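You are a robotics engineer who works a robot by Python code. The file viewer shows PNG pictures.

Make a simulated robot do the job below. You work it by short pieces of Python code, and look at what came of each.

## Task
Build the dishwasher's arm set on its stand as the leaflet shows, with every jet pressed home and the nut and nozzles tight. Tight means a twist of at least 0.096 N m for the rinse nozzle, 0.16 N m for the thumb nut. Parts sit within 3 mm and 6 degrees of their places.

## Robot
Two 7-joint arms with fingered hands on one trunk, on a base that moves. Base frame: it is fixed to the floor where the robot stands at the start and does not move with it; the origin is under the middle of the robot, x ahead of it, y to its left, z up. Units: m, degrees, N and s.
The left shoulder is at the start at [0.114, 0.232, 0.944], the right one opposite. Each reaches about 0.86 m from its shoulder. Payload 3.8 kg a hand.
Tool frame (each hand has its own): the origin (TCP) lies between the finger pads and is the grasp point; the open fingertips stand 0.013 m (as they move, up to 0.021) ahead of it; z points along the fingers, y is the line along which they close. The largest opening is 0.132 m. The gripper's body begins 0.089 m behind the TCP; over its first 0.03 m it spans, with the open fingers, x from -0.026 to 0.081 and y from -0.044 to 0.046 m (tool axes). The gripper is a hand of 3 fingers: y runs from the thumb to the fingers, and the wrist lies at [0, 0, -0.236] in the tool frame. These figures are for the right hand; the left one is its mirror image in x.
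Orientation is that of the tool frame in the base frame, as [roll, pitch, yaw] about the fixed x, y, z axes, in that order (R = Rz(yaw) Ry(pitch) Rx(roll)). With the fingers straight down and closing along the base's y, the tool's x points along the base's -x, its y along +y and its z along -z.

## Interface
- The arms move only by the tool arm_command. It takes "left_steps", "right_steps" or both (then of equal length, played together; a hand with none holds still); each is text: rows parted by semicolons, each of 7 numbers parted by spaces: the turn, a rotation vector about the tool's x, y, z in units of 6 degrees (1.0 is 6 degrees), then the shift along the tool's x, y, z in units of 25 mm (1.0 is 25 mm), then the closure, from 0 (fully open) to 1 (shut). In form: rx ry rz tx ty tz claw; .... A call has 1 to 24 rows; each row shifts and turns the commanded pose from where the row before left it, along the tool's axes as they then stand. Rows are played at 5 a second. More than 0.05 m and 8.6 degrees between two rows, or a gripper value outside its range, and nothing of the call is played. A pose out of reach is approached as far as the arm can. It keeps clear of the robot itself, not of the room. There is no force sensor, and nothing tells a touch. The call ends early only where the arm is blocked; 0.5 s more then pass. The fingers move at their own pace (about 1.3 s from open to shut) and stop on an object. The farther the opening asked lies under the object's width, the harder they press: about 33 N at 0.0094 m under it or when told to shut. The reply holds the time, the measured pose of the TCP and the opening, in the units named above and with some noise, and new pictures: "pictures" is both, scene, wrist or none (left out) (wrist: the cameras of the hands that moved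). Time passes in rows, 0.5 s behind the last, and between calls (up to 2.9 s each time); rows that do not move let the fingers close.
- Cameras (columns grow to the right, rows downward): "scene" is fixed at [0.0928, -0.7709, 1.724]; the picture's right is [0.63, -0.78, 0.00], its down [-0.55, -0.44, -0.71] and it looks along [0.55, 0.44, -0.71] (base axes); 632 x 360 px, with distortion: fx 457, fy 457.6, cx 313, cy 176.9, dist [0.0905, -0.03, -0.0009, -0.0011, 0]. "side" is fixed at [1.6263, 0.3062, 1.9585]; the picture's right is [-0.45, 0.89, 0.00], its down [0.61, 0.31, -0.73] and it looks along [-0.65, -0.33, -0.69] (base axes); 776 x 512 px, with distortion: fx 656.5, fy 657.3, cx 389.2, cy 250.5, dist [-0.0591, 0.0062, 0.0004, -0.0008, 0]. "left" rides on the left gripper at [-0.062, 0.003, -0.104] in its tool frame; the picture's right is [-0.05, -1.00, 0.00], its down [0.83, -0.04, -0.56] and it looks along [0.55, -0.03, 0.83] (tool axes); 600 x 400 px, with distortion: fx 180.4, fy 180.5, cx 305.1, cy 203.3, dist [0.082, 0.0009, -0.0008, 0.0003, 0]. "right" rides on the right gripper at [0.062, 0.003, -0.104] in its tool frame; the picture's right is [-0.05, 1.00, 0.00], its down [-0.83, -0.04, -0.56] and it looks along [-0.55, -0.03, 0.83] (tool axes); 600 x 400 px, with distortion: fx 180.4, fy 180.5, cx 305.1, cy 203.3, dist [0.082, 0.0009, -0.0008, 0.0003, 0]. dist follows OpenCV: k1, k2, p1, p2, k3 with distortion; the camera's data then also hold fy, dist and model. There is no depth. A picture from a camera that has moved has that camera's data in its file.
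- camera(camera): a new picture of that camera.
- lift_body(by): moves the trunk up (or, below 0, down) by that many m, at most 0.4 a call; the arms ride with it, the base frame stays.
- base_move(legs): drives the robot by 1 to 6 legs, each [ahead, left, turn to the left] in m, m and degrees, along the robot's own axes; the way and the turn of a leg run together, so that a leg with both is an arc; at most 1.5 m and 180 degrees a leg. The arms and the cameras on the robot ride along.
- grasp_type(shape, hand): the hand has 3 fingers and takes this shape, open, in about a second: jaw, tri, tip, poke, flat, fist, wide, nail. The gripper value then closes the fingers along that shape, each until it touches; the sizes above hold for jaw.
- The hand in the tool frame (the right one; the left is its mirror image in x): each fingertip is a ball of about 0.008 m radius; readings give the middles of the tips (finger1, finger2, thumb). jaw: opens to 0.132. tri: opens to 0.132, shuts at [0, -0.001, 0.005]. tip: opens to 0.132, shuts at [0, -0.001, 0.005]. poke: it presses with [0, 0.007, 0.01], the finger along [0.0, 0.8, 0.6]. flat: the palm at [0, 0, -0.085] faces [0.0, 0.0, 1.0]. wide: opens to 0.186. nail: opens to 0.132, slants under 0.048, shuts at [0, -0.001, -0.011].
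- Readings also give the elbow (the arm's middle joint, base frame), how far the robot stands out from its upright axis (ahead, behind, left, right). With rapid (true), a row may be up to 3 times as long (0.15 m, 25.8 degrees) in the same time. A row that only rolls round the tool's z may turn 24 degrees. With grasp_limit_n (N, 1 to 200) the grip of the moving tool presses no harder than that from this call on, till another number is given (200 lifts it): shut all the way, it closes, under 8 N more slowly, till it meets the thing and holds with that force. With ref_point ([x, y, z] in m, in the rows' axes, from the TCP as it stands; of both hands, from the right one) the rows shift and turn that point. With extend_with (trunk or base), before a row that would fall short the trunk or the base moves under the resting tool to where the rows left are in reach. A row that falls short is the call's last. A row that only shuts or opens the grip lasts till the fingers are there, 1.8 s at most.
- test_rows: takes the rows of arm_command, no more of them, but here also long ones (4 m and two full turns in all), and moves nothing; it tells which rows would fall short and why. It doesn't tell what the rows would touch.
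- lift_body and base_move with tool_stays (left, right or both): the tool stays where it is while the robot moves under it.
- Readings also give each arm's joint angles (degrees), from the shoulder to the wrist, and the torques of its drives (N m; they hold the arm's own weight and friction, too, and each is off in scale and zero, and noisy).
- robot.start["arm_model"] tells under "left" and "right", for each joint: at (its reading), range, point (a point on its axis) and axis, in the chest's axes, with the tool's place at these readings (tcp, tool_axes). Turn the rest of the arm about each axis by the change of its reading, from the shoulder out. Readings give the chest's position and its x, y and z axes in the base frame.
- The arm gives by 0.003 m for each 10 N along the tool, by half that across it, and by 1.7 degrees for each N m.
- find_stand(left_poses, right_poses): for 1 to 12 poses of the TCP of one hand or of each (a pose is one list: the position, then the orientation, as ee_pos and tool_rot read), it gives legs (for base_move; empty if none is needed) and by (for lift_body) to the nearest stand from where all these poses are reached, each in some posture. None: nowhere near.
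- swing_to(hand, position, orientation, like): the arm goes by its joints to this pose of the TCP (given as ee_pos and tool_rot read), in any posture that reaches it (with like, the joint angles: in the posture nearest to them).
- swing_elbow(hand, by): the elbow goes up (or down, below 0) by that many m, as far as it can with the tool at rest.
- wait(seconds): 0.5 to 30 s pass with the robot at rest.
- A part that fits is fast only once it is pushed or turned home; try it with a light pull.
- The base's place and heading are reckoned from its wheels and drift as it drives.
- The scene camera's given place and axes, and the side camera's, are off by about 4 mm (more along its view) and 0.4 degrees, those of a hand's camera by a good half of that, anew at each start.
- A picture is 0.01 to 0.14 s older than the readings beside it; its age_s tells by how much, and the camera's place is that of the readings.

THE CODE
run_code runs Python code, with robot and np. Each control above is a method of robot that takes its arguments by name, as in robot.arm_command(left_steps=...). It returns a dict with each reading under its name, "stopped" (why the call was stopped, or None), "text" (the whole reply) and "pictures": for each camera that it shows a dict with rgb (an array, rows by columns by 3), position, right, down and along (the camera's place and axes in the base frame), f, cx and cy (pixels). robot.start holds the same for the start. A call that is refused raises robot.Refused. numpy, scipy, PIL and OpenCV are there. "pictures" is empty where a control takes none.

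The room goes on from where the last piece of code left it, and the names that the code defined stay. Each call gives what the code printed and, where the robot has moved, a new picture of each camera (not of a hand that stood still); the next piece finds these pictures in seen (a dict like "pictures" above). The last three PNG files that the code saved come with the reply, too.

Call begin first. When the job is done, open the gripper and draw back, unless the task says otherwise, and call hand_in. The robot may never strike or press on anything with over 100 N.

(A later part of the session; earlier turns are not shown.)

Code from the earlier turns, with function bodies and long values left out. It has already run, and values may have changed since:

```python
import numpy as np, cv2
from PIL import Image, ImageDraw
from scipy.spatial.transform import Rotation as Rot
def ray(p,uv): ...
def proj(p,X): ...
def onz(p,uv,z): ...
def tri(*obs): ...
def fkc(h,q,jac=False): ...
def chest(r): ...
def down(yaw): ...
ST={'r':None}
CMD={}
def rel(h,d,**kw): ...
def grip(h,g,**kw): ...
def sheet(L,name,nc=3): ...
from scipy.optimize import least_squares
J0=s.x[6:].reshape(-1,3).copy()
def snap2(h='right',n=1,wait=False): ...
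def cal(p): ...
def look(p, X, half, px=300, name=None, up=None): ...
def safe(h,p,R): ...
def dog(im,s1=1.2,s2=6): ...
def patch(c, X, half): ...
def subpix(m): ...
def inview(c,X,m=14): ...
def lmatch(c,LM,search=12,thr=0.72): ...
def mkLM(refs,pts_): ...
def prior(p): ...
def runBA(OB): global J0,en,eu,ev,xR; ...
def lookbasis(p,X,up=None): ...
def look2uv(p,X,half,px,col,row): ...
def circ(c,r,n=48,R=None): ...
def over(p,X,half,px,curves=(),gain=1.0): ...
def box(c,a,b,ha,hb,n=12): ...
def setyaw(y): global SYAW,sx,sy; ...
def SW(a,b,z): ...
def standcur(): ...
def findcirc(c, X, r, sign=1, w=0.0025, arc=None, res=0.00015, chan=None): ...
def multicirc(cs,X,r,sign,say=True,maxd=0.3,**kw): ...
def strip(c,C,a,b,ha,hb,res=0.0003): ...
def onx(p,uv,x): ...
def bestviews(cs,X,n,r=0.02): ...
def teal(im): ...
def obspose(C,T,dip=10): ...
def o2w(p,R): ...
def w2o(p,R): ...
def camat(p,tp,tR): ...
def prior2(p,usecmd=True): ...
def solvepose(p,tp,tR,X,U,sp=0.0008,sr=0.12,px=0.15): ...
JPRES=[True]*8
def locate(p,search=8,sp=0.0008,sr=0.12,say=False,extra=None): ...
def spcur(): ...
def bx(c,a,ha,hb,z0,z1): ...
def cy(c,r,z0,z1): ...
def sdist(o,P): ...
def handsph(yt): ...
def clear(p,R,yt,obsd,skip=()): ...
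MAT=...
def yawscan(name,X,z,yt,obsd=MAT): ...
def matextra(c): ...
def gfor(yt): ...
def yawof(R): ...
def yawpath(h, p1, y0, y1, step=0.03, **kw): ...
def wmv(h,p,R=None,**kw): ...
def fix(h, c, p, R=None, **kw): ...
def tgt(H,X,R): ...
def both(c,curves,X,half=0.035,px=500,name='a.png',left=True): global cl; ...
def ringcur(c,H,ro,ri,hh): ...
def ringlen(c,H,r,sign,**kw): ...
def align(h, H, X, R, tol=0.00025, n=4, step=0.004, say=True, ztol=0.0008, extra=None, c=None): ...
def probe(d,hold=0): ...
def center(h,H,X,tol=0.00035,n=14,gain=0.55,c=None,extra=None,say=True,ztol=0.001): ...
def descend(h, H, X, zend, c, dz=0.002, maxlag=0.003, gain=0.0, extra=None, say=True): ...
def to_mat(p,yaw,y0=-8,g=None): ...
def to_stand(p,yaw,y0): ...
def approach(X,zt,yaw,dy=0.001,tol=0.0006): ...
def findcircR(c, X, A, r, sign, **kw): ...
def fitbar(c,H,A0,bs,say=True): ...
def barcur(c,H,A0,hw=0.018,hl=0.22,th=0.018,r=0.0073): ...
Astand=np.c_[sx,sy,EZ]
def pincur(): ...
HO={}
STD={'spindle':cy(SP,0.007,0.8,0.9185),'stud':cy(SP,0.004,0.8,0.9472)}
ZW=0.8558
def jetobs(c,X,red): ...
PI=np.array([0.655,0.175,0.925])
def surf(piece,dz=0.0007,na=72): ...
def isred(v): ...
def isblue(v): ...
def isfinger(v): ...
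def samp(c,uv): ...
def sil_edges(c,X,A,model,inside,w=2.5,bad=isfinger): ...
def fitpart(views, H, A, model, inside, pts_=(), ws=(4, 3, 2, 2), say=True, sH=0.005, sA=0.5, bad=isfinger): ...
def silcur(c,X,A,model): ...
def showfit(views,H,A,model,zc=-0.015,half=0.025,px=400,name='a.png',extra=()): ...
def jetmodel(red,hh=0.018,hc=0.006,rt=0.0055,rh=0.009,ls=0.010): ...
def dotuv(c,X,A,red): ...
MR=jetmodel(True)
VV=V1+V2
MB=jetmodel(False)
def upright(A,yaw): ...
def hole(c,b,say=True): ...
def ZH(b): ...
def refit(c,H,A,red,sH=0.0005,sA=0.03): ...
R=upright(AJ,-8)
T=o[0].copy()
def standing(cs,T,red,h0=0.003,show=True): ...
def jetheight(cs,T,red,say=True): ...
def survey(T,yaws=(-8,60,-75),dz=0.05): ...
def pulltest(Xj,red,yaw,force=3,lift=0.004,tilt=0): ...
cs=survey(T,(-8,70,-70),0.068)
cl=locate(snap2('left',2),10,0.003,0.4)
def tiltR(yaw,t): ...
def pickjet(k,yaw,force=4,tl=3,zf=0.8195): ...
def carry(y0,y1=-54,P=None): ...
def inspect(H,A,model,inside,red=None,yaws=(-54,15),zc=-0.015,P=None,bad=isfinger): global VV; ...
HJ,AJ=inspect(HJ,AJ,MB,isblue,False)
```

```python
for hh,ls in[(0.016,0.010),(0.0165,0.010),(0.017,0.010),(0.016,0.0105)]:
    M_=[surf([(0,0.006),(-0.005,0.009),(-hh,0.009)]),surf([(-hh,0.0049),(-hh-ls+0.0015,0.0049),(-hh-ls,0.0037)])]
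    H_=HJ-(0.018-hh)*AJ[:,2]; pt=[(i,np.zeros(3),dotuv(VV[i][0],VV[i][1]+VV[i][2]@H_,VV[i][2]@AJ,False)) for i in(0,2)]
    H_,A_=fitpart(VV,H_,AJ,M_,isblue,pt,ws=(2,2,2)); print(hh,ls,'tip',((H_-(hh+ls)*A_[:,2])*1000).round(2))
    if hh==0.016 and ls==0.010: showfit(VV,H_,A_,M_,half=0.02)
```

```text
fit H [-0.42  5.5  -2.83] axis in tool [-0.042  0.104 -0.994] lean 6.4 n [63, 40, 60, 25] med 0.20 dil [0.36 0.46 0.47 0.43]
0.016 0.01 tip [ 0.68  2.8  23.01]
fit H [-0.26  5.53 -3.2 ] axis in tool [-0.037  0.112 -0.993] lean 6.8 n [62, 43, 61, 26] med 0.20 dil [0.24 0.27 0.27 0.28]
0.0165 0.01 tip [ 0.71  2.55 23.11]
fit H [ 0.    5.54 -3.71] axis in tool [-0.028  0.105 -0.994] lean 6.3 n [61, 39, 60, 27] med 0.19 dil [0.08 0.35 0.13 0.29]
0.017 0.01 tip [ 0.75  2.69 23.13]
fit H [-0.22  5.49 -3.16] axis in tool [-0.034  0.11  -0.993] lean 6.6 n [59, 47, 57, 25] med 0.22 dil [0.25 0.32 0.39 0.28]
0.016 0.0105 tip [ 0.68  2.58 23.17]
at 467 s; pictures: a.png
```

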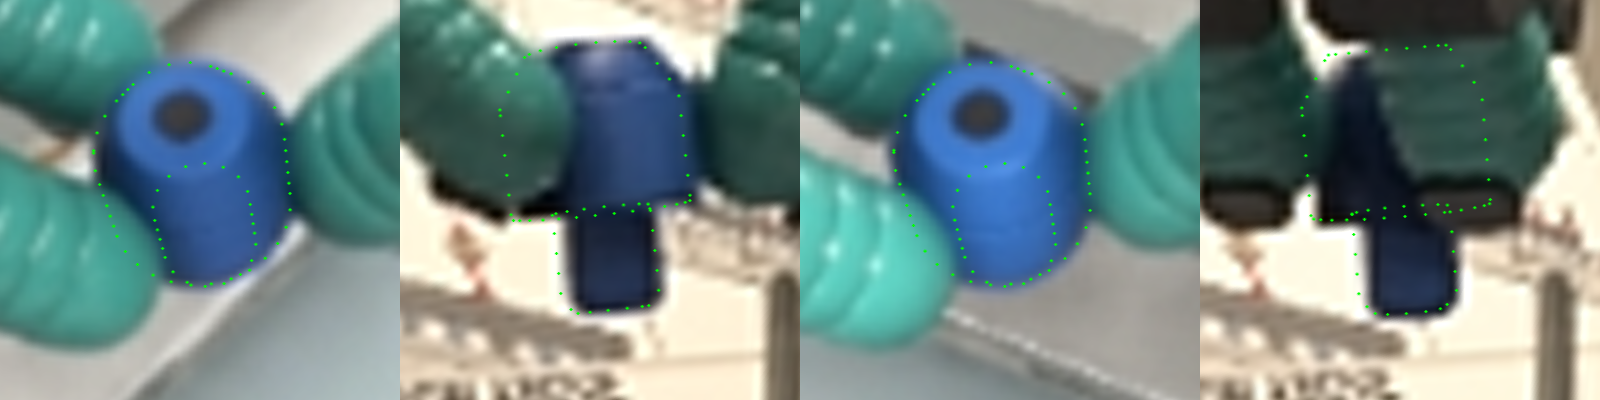

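```python
HH=0.0172; LT=HH+0.0098
def jetmodel(red):
    rs=0.0058 if red else 0.0048
    return [surf([(0,0.006),(-0.0052,0.009),(-HH,0.009)]),surf([(-HH,rs),(-LT+0.0015,rs),(-LT,rs-0.0012)])]
MR=jetmodel(True); MB=jetmodel(False)
def fitpart(views,H,A,model,inside,pts_=(),ws=(4,3,2,2),say=True,sH=0.005,sA=0.5,bad=isfinger):
    H=np.array(H,float); A=A.copy(); H0=H.copy(); A0=A.copy(); nv=len(views)
    for w in ws:
        E=[sil_edges(c,tp+tR@H,tR@A,model,inside,w,bad) for c,tp,tR in views]
        E=[(np.array([e[0] for e in L]).reshape(-1,3),np.array([e[1] for e in L]).reshape(-1,2),np.array([e[2] for e in L]).reshape(-1,2)) for L in E]
        def f(x):
            An=A@Rot.from_rotvec([x[3],x[4],0]).as_matrix(); r_=[]
            for i,((c,tp,tR),(M,U,N)) in enumerate(zip(views,E)):
                du=x[-2:]*1000 if c['h']=='left' else 0
                if len(M): r_.append((((proj(c,tp+(H+x[:3]+M@An.T)@tR.T)+du-U)*N).sum(1)+x[5+i]*1000)/0.25)
            for i,m,uv in pts_:
                c,tp,tR=views[i]; r_.append(np.repeat((proj(c,tp+tR@(H+x[:3]+An@m))-uv)/0.2,6))
            return np.concatenate(r_+[(H+x[:3]-H0)/sH,Rot.from_matrix(A0.T@An).as_rotvec()/sA,x[5:5+nv]/0.0003,x[-2:]/[0.0003,0.00008]])
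        s_=least_squares(f,np.zeros(7+nv),x_scale=1e-3,loss='cauchy' if w<3 else 'soft_l1'); x=s_.x; H=H+x[:3]; A=A@Rot.from_rotvec([x[3],x[4],0]).as_matrix()
    if say: print('fit H',(H*1000).round(2),'axis',A[:,2].round(3),'lean %.1f'%np.degrees(np.arccos(abs(A[2,2]))),'n',[len(e[0]) for e in E],'med %.2f'%(np.median(np.abs(s_.fun))*0.25),'dil',(x[5:5+nv]*1000).round(2),'left du',(x[-2:]*1000).round(2))
    return H,A
pt=[(i,np.zeros(3),dotuv(VV[i][0],VV[i][1]+VV[i][2]@H_,VV[i][2]@AJ,False)) for i in(0,2)]
HJ,AJ=fitpart(VV,H_,A_,MB,isblue,pt,ws=(2,2,2)); HT=HJ-LT*AJ[:,2]; print(HT)
def overhole(b,yaw,y0,H,A,red):
    global T,R,HT
    R=upright(A,yaw); HT=H-LT*A[:,2]
    obs_={k:v for k,v in STD.items() if k!='J%g'%b}
    print('clear',[ (round(1000*x[0],1),x[1]) for x in[clear(tgt(HT,HO[b]+[0,0,dz],R),R,0.0165,obs_) for dz in(-0.009,0,0.015,0.03,0.045)]])
    w=o2w(*CMD['right'])[0]; wmv('right',[w[0],w[1],0.985],say=False)
    yawpath('right',[HO[b][0]-0.01,HO[b][1],0.985],y0,yaw,say=False)
    wmv('right',tgt(HT,HO[b]+[0,0,0.075],R),R,say=False); c=locate(snap2())
    fix('right',c,tgt(HT,HO[b]+[0,0,0.033],R),R,step=0.01,say=False); c=locate(snap2(n=2),say=True); o=hole(c,b)
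    T=o[0].copy() if o is not None and o[2]<0.0002 and o[3]>0.8 else None
    H2,A2=refit(c,H,A,red); print('tip change',((H2-LT*A2[:,2]-HT)*1000).round(2))
    showfit([(c,c['wp'],c['wR'])],H,A,MR if red else MB,zc=-0.035,half=0.04,px=500,extra=[circ(HO[b],0.0048,16)])
    return c
c=overhole(-0.05,75,15,HJ,AJ,False)
```

```text
fit H [-0.26  5.5  -3.36] axis [-0.023  0.091 -0.996] lean 5.4 n [60, 42, 60, 25] med 0.16 dil [ 0.19 -0.07  0.32 -0.04] left du [-0.91  0.01]
[0.0004 0.003  0.0235]
clear [(np.float64(23.1), 'spindle'), (np.float64(23.1), 'spindle'), (np.float64(23.1), 'spindle'), (np.float64(23.1), 'spindle'), (np.float64(23.2), 'spindle')]
loc right n 35 res 0.10 dev mm [ 0.1 -0.8 -0.7] deg [-0.03  0.14  0.09] tcp [0.7258 0.0919 0.9128]
hole -0.05 (array([ 0.23, -0.89, -0.22]), 'dia 9.9', 'med 0.01', 'ok 0.85')
fit H [-0.27  5.58 -3.35] axis [-0.037  0.072 -0.997] lean 4.7 n [31] med 0.09 dil [-0.05] left du [0. 0.]
tip change [0.35 0.59 0.04]
at 473 s; pictures: scene, right, side, a.png
```

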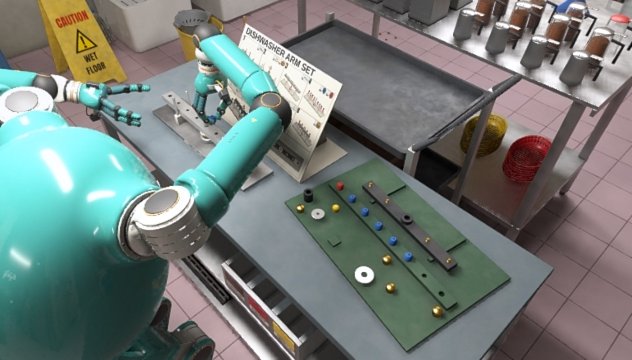

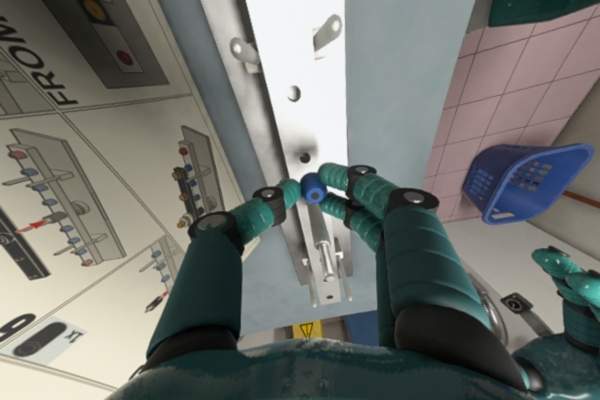

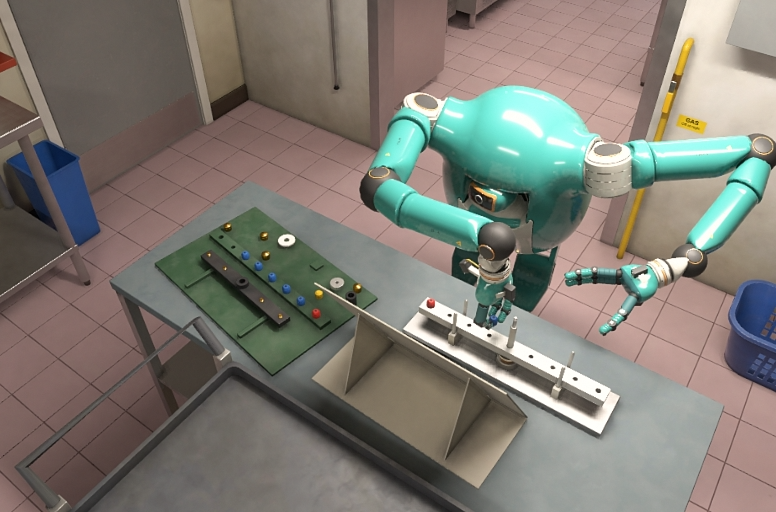

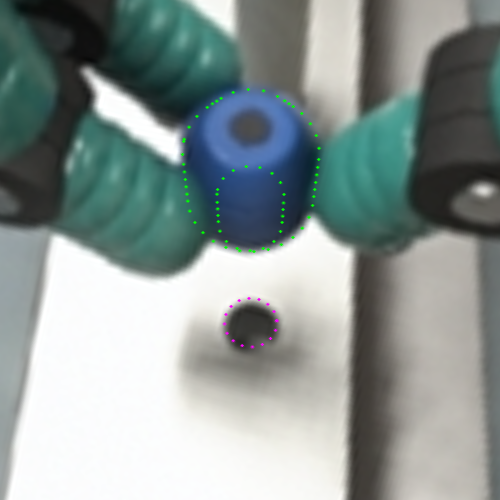

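```python
def insertjet(c,T,H,A,red,depth=0.0085,dz=0.0017):
    HT=H-LT*A[:,2]
    c=center('right',HT,T+[0,0,0.008],tol=0.0009,c=c,say=False)
    c=center('right',HT,T+[0,0,0.0016],tol=0.0003,c=c,ztol=0.0007)
    uv0=dotuv(c,c['wp']+c['wR']@H,c['wR']@A,red); zc=(c['wp']+c['wR']@HT)[2]; tq0=np.array(c['tq'])
    while zc>T[2]-depth+1e-5:
        d=min(dz,zc-(T[2]-depth)); zc-=d; rel('right',[0,0,-d],say=False); c=locate(snap2()); P=c['wp']+c['wR']@HT
        uv=dotuv(c,c['wp']+c['wR']@H,c['wR']@A,red); du=None if uv is None or uv0 is None else (uv-uv0)
        print('  depth %.1f lag %.1f lat'%((T[2]-P[2])*1000,(P[2]-zc)*1000),((P-T)[:2]*1000).round(2),'dot px',None if du is None else du.round(2),'dtq',(np.array(c['tq'])-tq0)[:4].round(1))
        if P[2]-zc>0.0028 or (du is not None and np.linalg.norm(du)>2.2): print('  stop'); break
    return c
c=insertjet(c,T,HJ,AJ,False)
cl=locate(snap2('left',2),10,0.003,0.4)
showfit([(c,c['wp'],c['wR']),(cl,c['wp'],c['wR'])],HJ,AJ,MB,zc=-0.02,half=0.03,px=500,extra=[circ(T,0.0048,16)]);
```

```text
center [0.49, 0.79, 0.57, 0.44, 0.38, 0.74, 0.72, 0.44, 0.41, 0.79, 0.7, 0.45, 0.86, 0.34, 0.65] err [ 0.63 -0.14 -0.11] n 24 res 0.16
  depth 0.2 lag -0.2 lat [-0.39  0.04] dot px [-0.  0.] dtq [ 0.1 -0.1 -0.   0.4]
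  depth 2.1 lag -0.4 lat [-0.44 -0.1 ] dot px [-0.13  0.18] dtq [-0.  -0.3 -0.1  0.6]
  depth 3.2 lag 0.2 lat [-0.44 -0.11] dot px [-0.13  0.18] dtq [ 0.2 -0.2  0.1  0.5]
  depth 5.5 lag -0.4 lat [-0.4   0.01] dot px [-0.4   0.27] dtq [ 0.2 -0.2  0.   0.6]
  depth 6.5 lag 0.3 lat [-0.31 -0.  ] dot px [-0.28  0.31] dtq [-1.3 -0.6 -0.7  0.7]
  depth 6.6 lag 1.9 lat [-0.3   0.07] dot px [-0.25  0.32] dtq [-1.5 -1.6 -1.2  0.4]
  depth 6.4 lag 2.1 lat [-0.45  0.09] dot px [-0.23  0.42] dtq [-1.1 -1.3 -1.1  0.7]
at 484 s; pictures: scene, right, side, a.png
```

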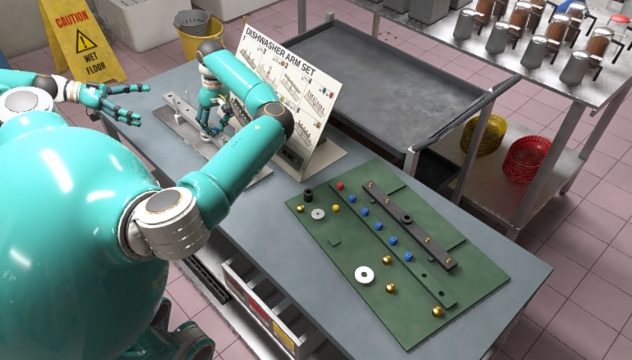

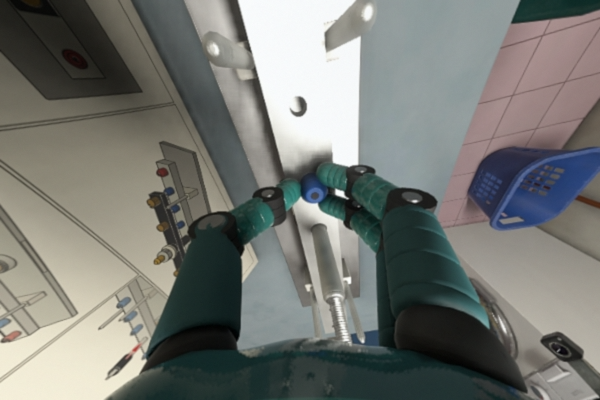

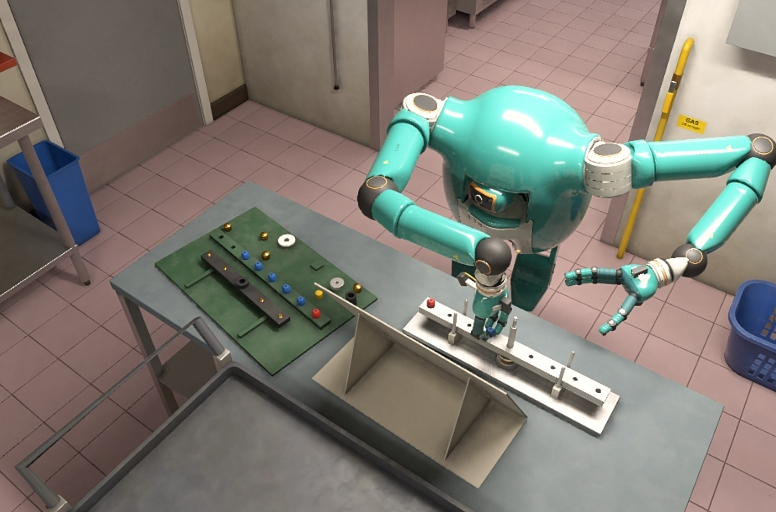

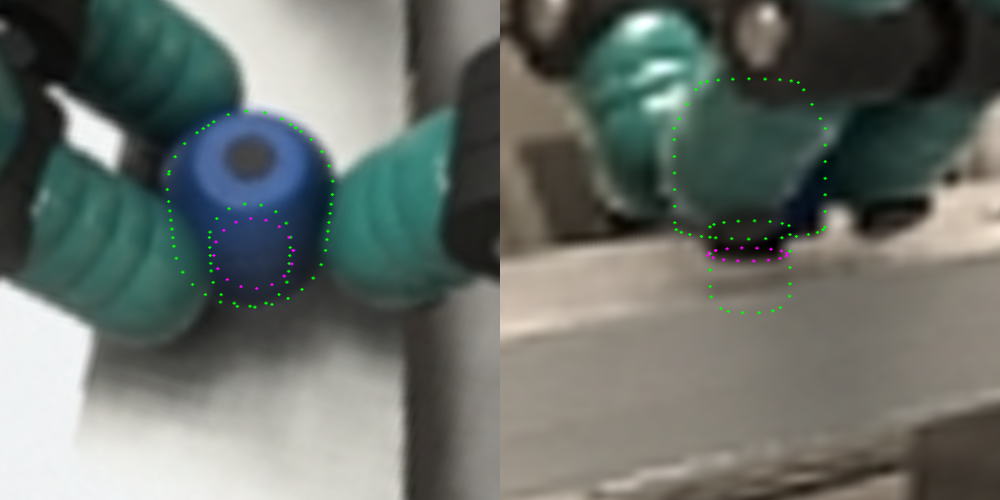

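```python
def jetheight(cs,T,red,say=True):
    X=T+[0,0,HH+0.001]
    for it in range(2):
        ob_=[(x,dotuv(x,X,np.eye(3),red)) for x in cs]; ob_=[o for o in ob_ if o[1] is not None]; X,e=tri(*ob_)
    if say: print('top',X,'proud mm %.2f'%((X[2]-T[2]-HH)*1000),'lat',((X-T)@Astand*1000).round(1)[:2],e)
    return X
def sideview(b,red,name='a.png'):
    cl=locate(snap2('left',2),10,0.003,0.4); X=HO[b].copy(); X[2]=ZH(b)
    return over(cl,X+[0,0,0.008],0.02,400,silcur(cl,X+[0,0,HH],np.eye(3),MB[:1]))
rel('right',[0,0,0.0015],say=False)
grip('right',gfor(0.022),say=False); rel('right',[0,0,0.035],step=0.006,say=False)
cs=[locate(snap2(n=2))]; im1=sideview(-0.05,False)
wmv('right',T+[0,0,0.12],down(75),say=False)
for y in(10,-60): wmv('right',T+[0,0,0.12],down(y),say=False); cs.append(locate(snap2(n=2)))
Xb=jetheight(cs,T,False); sheet([im1,sideview(-0.05,False)],'a.png')
```

```text
top [0.7206 0.0907 0.8735] proud mm 0.55 lat [-0.2  0.4] [0.43, 0.25, 0.26]
at 493 s; pictures: scene, right, side, a.png
```

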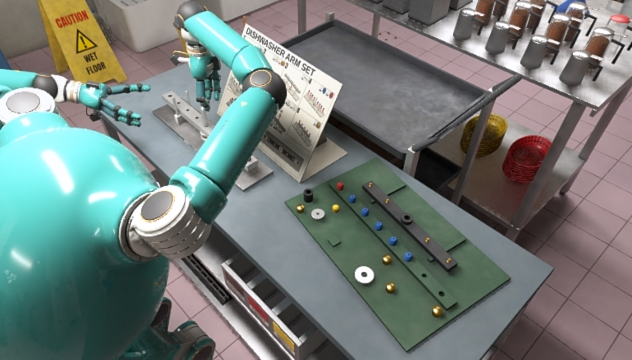

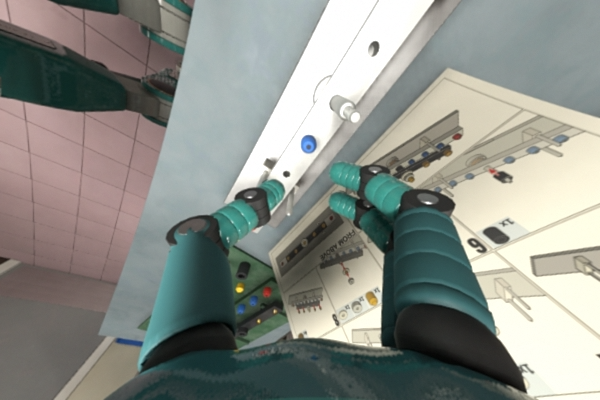

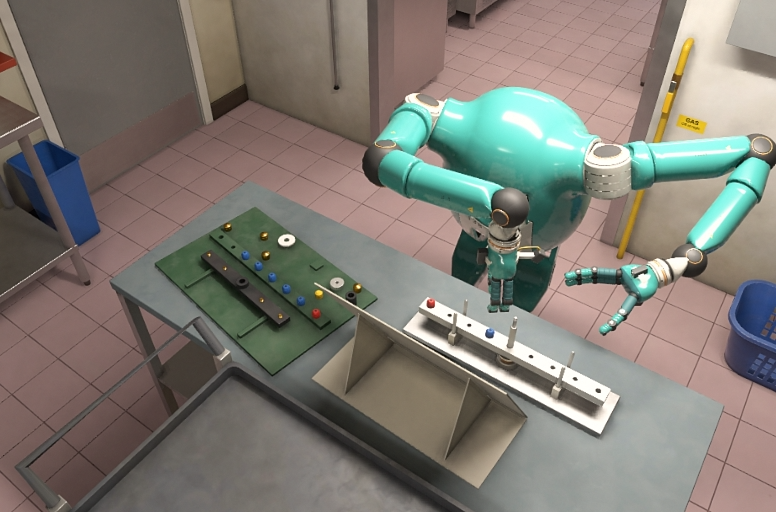

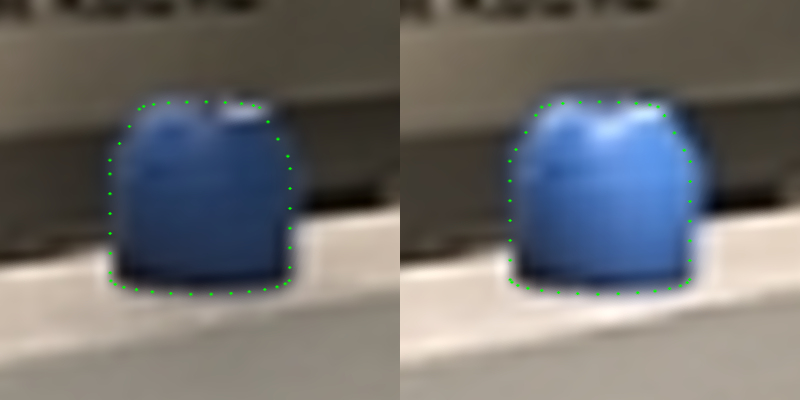

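```python
def jac(h,q):
    ch=chest(ST['r']); P,Tt,J,pt=fkc(h,q,True); return np.vstack([ch[1]@J[:3],ch[1]@J[3:]])
def fz(h,q,dtq):
    j=jac(h,q)[2]; return -(j@dtq)/(j@j)    # downward push, N
def press(X,yaw,fmax=25,maxtravel=0.016,h='right',say=True,ims=None,b=None,steps=0.002):
    # X: top centre of the part; the thumb tip presses on it
    R=down(yaw); c=locate(snap2(h)); t=c['tips'][2]; Hp=np.array([0,t[1]*0.6+c['tips'][:2,1].mean()*0.4,t[2]+0.008])
    c=center(h,Hp,X+[0,0,0.009],tol=0.0009,n=4,c=c,say=False); c=center(h,Hp,X+[0,0,0.004],tol=0.0006,n=4,c=c,say=False)
    tq0=np.array(c['tq']); tr=0; F=0
    while tr<maxtravel:
        rel(h,[0,0,-steps],say=False); tr+=steps; c=locate(snap2(h)); F=fz(h,c['q'],np.array(c['tq'])-tq0); P=c['wp']+c['wR']@Hp
        if say: print('  travel %.1f F %.1f'%(tr*1000,F),'pt',((P-X)*1000).round(1),'tips yz',(c['tips'][:,1:]*1000).round(0).ravel())
        if ims is not None: ims.append(sideview(b,False))
        if F>fmax: break
    rel(h,[0,0,0],hold=2,say=False)
    rel(h,[0,0,tr+0.006],step=0.004,say=False)
    return F
before=snap2('left',4)
wmv('right',T+[0,0,0.12],down(75),say=False); grip('right',1.0,grasp_limit_n=33,hold=4,say=False)
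wmv('right',Xb+[0,0,0.03],down(75),say=False)
ims=[]; press(Xb,75,ims=ims,b=-0.05); sheet(ims,'a.png',4)
```

```text
travel 2.0 F 2.4 pt [-0.3 -0.4  3. ] tips yz [ 2.  3. -2.  3.  2.  1.]
  travel 4.0 F 7.1 pt [-0.1 -0.5  3. ] tips yz [ 2.  3. -2.  3.  2.  1.]
  travel 6.0 F 9.7 pt [ 0.4 -0.7  2.7] tips yz [ 2.  3. -2.  3.  4. -0.]
  travel 8.0 F 12.0 pt [ 1.  -0.7  2. ] tips yz [ 1.  2. -2.  2.  3. -0.]
  travel 10.0 F 15.5 pt [ 1.4 -0.7  1.5] tips yz [ 1.  2. -2.  2.  4. -2.]
  travel 12.0 F 20.3 pt [ 1.7 -0.8  1.1] tips yz [-0.  2. -2.  2.  4. -2.]
  travel 14.0 F 24.5 pt [ 2.1 -0.9  0.8] tips yz [-0.  2. -3.  1.  5. -3.]
  travel 16.0 F 28.8 pt [ 2.6 -1.1  0.3] tips yz [ 0.  1. -4.  1.  5. -3.]
at 521 s; pictures: scene, right, side, a.png
```

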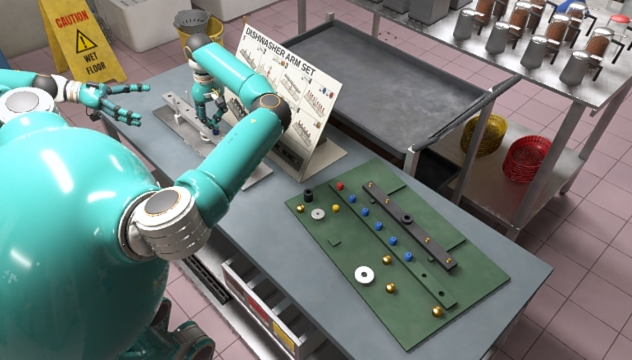

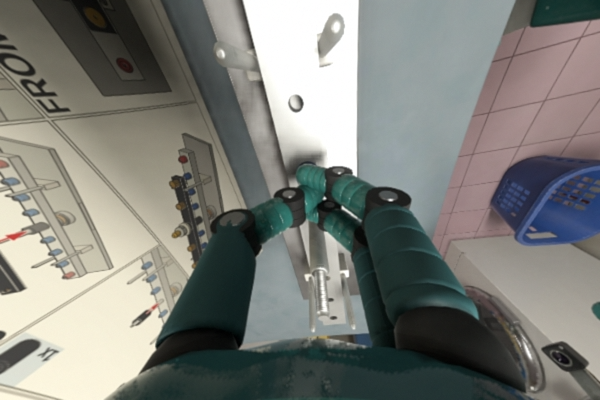

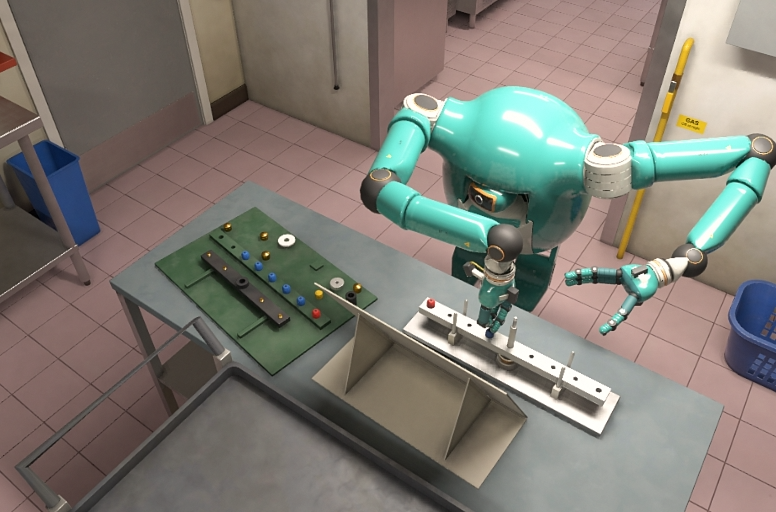

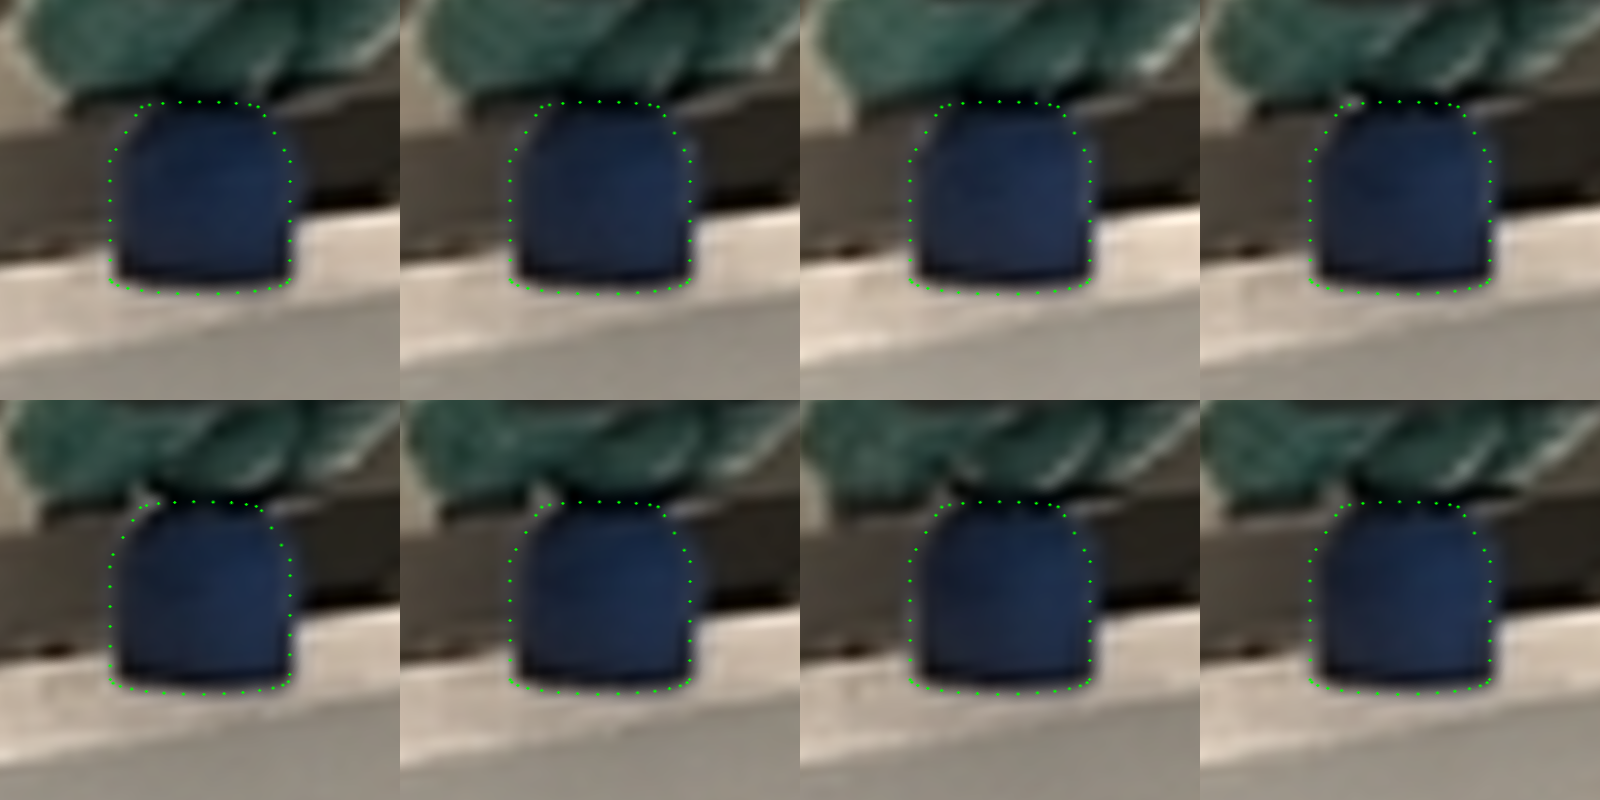

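```python
def wrench(h,q,dtq):
    # force on the world from the tool; wrist joints weigh most as they have least friction
    J=jac(h,q); W=np.diag(1/np.array([0.5,0.6,0.4,0.5,0.06,0.06,0.03])); return np.linalg.lstsq(W@J[:3].T,W@dtq,rcond=None)[0]
def pull2(Xj,red,yaw,b,force=3,n=4,left=True):
    R=down(yaw); grip('right',gfor(0.021),say=False); t=np.array(ST['r']['right_fingertips'])
    Hc=np.array([0,0.0035,0.0048]); Xc=Xj-[0,0,0.0045]
    wmv('right',tgt(Hc,Xc+[0,0,0.012],R),R,step=0.008,say=False)
    c=center('right',Hc,Xc,tol=0.0006,n=4,ztol=0.0008); tq0=np.array(c['tq'])
    grip('right',1.0,grasp_limit_n=force,hold=8,say=False); ims=[]; im2=[]
    for i in range(n+1):
        c=locate(snap2()); F=wrench('right',c['q'],np.array(c['tq'])-tq0); uv=dotuv(c,Xj,np.eye(3),red); P=None
        if uv is not None: d=ray(c,uv); P=c['position']+d*((Xj-c['position'])[:2]@d[:2])/(d[:2]@d[:2])-Xj
        print('hand',((c['wp']+c['wR']@Hc-Xc)*1000).round(1),'F',F.round(1),'jet top',None if P is None else (P*1000).round(1),ST['r']['right_opening'])
        ims.append(over(c,Xj-[0,0,0.01],0.025,300,[circ(Xj,0.0023,10)]))
        if left: im2.append(np.array(Image.fromarray(sideview(b,red)).resize((300,300))))
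        if i<n: rel('right',np.r_[-F[:2]/6700*0.8,0.002],step=0.002,say=False)
    sheet(ims+im2,'a.png',n+1)
rel('right',[0,0,0.01],say=False)
pull2(Xb,False,75,-0.05)
```

```text
center [2.54, 0.71, 0.69, 0.16] err [ 0.13  0.08 -0.03] n 19 res 0.14
hand [-0.1 -0.  -0. ] F [-0.3  0.1 -0.2] jet top [-0.3  0.1  0.3] 0.0103
hand [-0.1 -0.2  1.2] F [-0.4 -0.1  3.2] jet top [-0.3  0.1  0.1] 0.0103
hand [ 0.3 -0.1  5.1] F [-0.4  0.1 -0.5] jet top [-0.2  0.   0.1] 0.0098
hand [ 0.1 -0.1  6.6] F [-0.1  0.1  0.2] jet top [-0.2  0.1 -0.1] 0.0091
hand [-0.4 -0.6  8.8] F [-0.2 -0.5  0.5] jet top [-0.3  0.1 -0.2] 0.0075
at 533 s; pictures: scene, right, side, a.png
```

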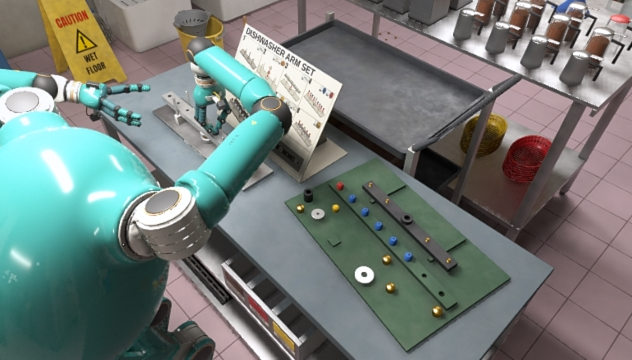

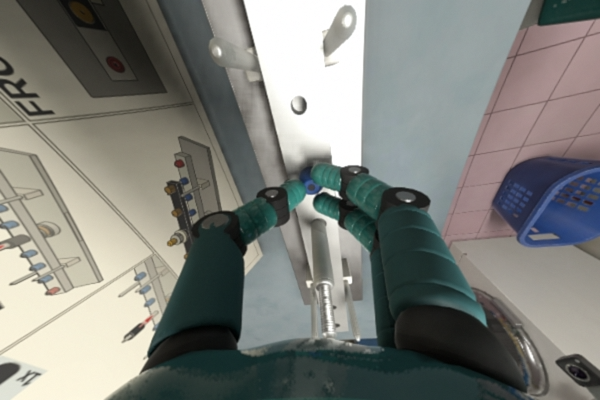

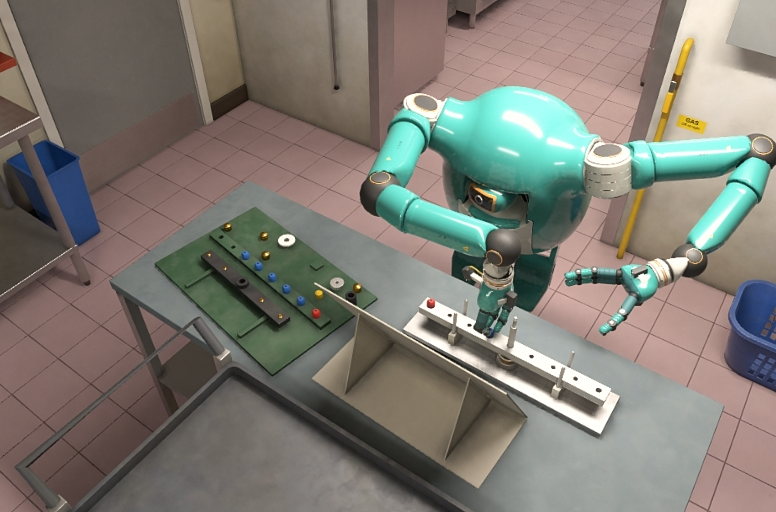

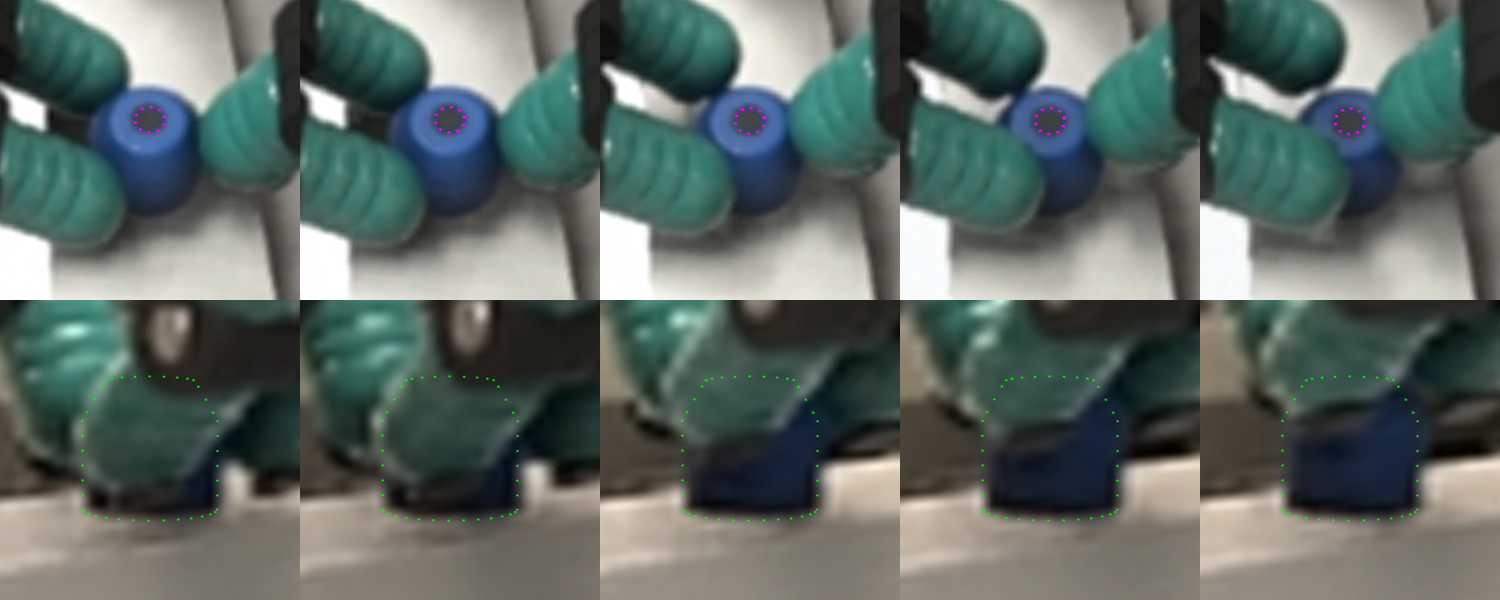

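```python
grip('right',gfor(0.0195),say=False); wmv('right',T+[0,0,0.125],down(75),step=0.015,say=False)
def to_rack(k,y0,y1=-108):
    yawpath('right',[0.66,-0.12,0.98],y0,(y0+y1)/2,say=False); yawpath('right',[0.68,-0.33,0.95],(y0+y1)/2,y1,say=False); wmv('right',J0[k]+[0,0,0.07],down(y1),say=False)
to_rack(5,75)
HJ,AJ,c=pickjet(5,-108,zf=0.8212)
```

```text
tips [ 0.0192  0.006   0.02    0.0056 -0.022   0.0041] jet seen off [-0.   0.1  0. ]
center [1.1, 0.23] err [-0.03 -0.23 -0.4 ] n 3 res 0.08
tips [ 0.0117  0.0044  0.0122  0.0045 -0.0142  0.0036] 0.0122 moved by [0.3 0.1 0. ]
fit H [-0.07  2.08 -1.49] axis [ 0.008  0.076 -0.997] lean 4.4 n [29] med 0.05 dil [0.36] left du [0. 0.]
tips [ 0.0117  0.0044  0.0122  0.0045 -0.0142  0.0036] 0.0122
at 553 s; pictures: scene, right, side, a.png
```

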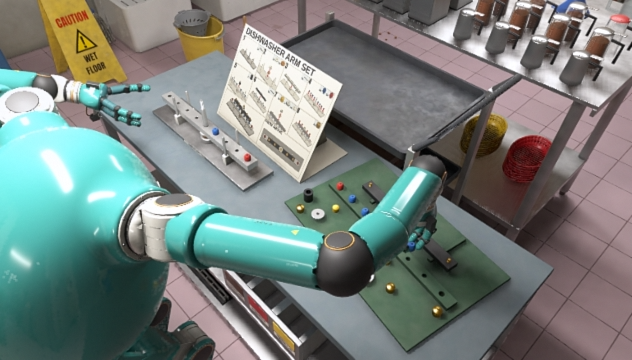

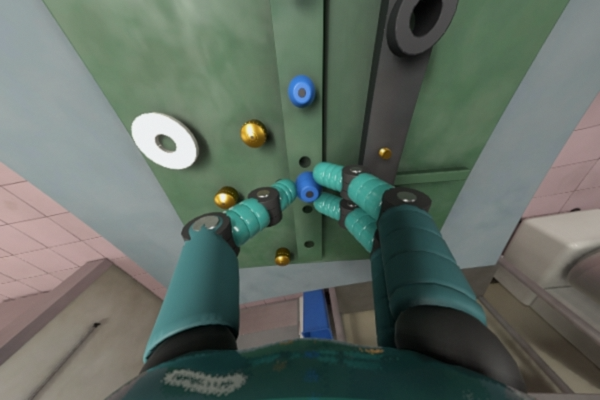

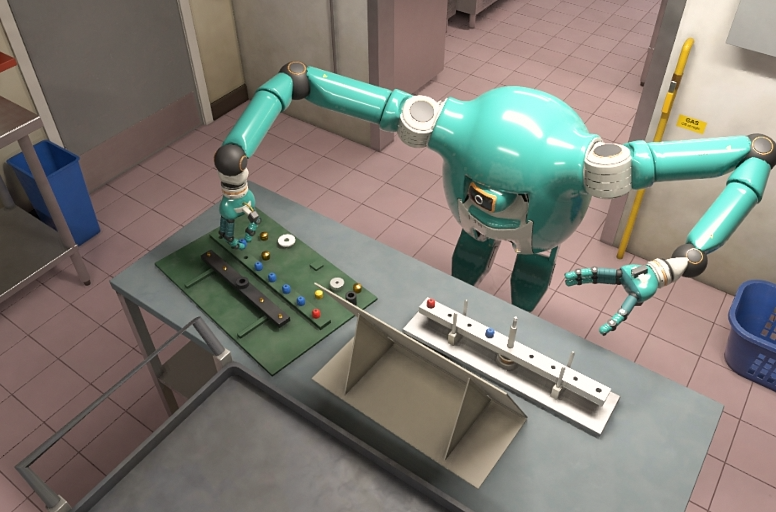

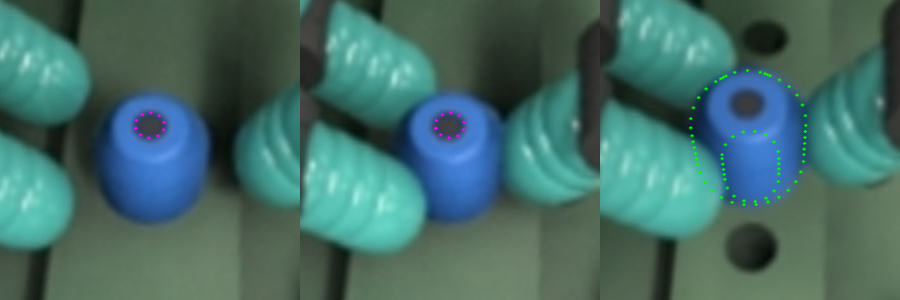

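```python
def bestyaw(b,H,A,lo=-130,hi=110,yt=0.018,placed=None):
    HT=H-LT*A[:,2]; obs_={k:v for k,v in STD.items() if k!='J%g'%b}; out=[]
    for y in range(lo,hi,3):
        R=upright(A,y); out.append((min(clear(tgt(HT,HO[b]+[0,0,dz],R),R,yt,obs_)[0] for dz in(-0.007,0.005,0.015,0.03,0.045)),y))
    out.sort(reverse=True); print([(y,round(1000*float(d),1)) for d,y in out[:8]]); return out
carry(-108)
HJ,AJ=inspect(HJ,AJ,MB,isblue,False,yaws=(-54,25))
bestyaw(-0.1,HJ,AJ);
```

```text
n 53 128 res 0.10 0.12
n 52 123 res 0.09 0.11
fit H [-0.3  2.4 -1.1] axis [-0.002  0.08  -0.997] lean 4.6 n [50, 41, 48, 32] med 0.14 dil [ 0.22 -0.05  0.29 -0.08] left du [-0.73  0.03]
[(-85, 5.1), (-88, 4.2), (71, 4.1), (68, 3.8), (2, 3.7), (-16, 3.6), (-82, 3.4), (-1, 3.3)]
at 564 s; pictures: scene, right, side, a.png
```

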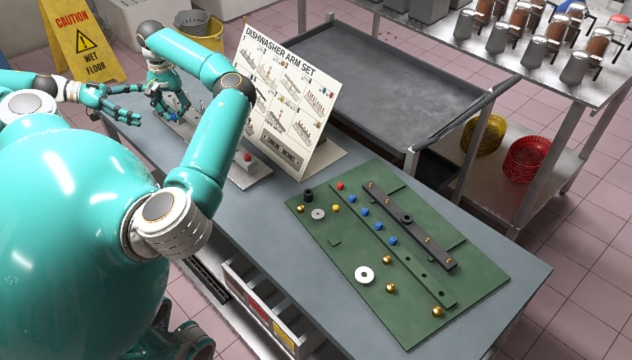

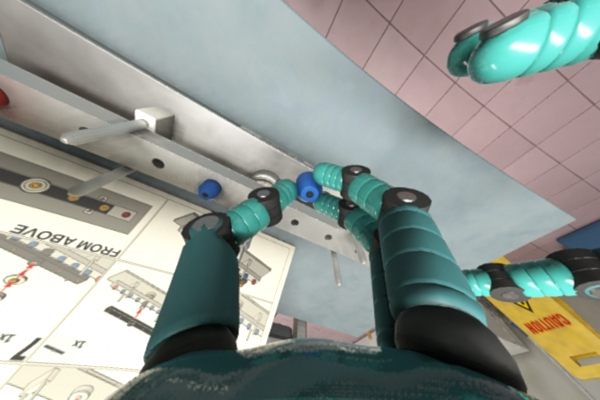

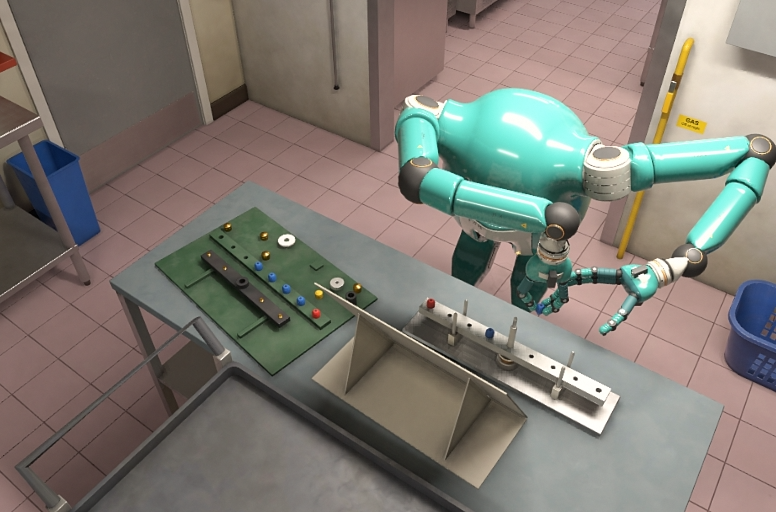

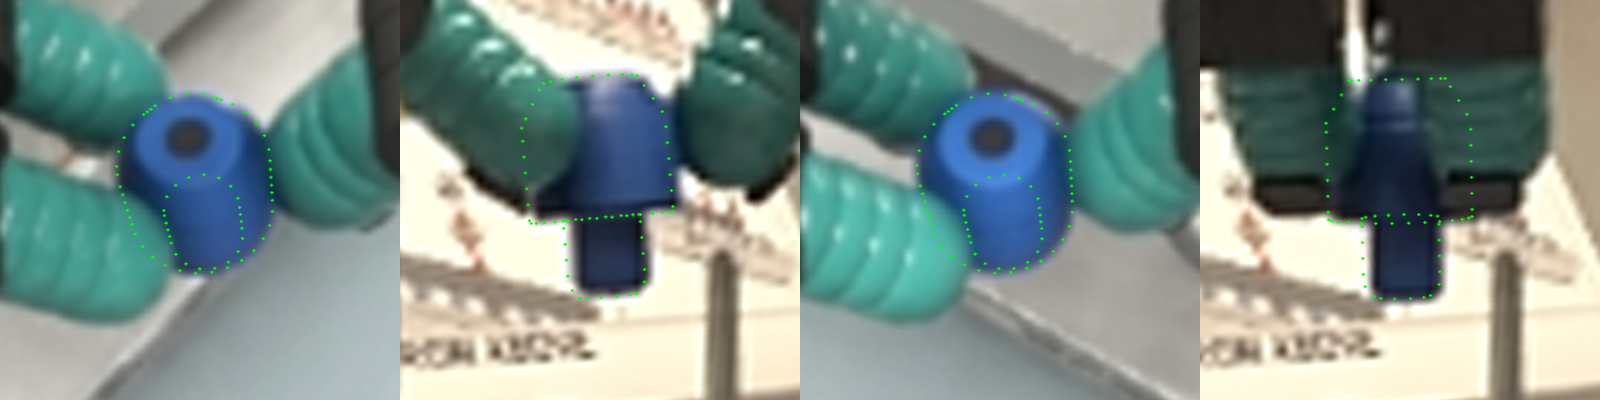

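```python
c=overhole(-0.1,-8,25,HJ,AJ,False)
if T is not None:
    c=insertjet(c,T,HJ,AJ,False,depth=0.007)
    cl=locate(snap2('left',2),10,0.003,0.4)
    showfit([(c,c['wp'],c['wR']),(cl,c['wp'],c['wR'])],HJ,AJ,MB,zc=-0.02,half=0.04,px=500,extra=[circ(T,0.0048,16)],name='b.png');
```

```text
clear [(np.float64(2.5), 'J-0.15'), (np.float64(8.1), 'pin-1-1'), (np.float64(8.2), 'pin-1-1'), (np.float64(11.0), 'pin-1-1'), (np.float64(17.7), 'pin-1-1')]
loc right n 50 res 0.05 dev mm [-1.1 -1.3 -0.5] deg [-0.01  0.09 -0.02] tcp [0.7131 0.0405 0.9127]
hole -0.1 (array([ 0.03, -0.21, -0.11]), 'dia 9.9', 'med 0.01', 'ok 0.96')
fit H [-0.48  2.18 -1.19] axis [-0.012  0.07  -0.997] lean 4.1 n [48] med 0.11 dil [0.19] left du [0. 0.]
tip change [ 0.1   0.05 -0.08]
center [0.77, 0.78, 0.72, 0.67, 1.22, 0.32, 0.32, 0.64, 0.25] err [ 0.18 -0.17  0.19] n 46 res 0.07
  depth 0.4 lag -0.1 lat [-0.04  0.29] dot px [0.   0.03] dtq [-0.9  0.1 -0.2  0.2]
  depth 1.5 lag 0.5 lat [-0.76  0.26] dot px [-0.13  0.17] dtq [-1.8  0.1 -0.6  0.2]
  depth 4.5 lag -0.8 lat [-0.36  0.55] dot px [-0.06  0.01] dtq [-0.8  0.7  0.2  0.1]
  depth 5.6 lag -0.2 lat [0.41 0.72] dot px [-0.04  0.07] dtq [-0.6 -0.3  0.  -0.4]
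  depth 6.8 lag 0.2 lat [-0.14  0.96] dot px [0.03 0.05] dtq [-1.   0.5  0.   0.2]
at 577 s; pictures: scene, right, side, a.png, b.png
```

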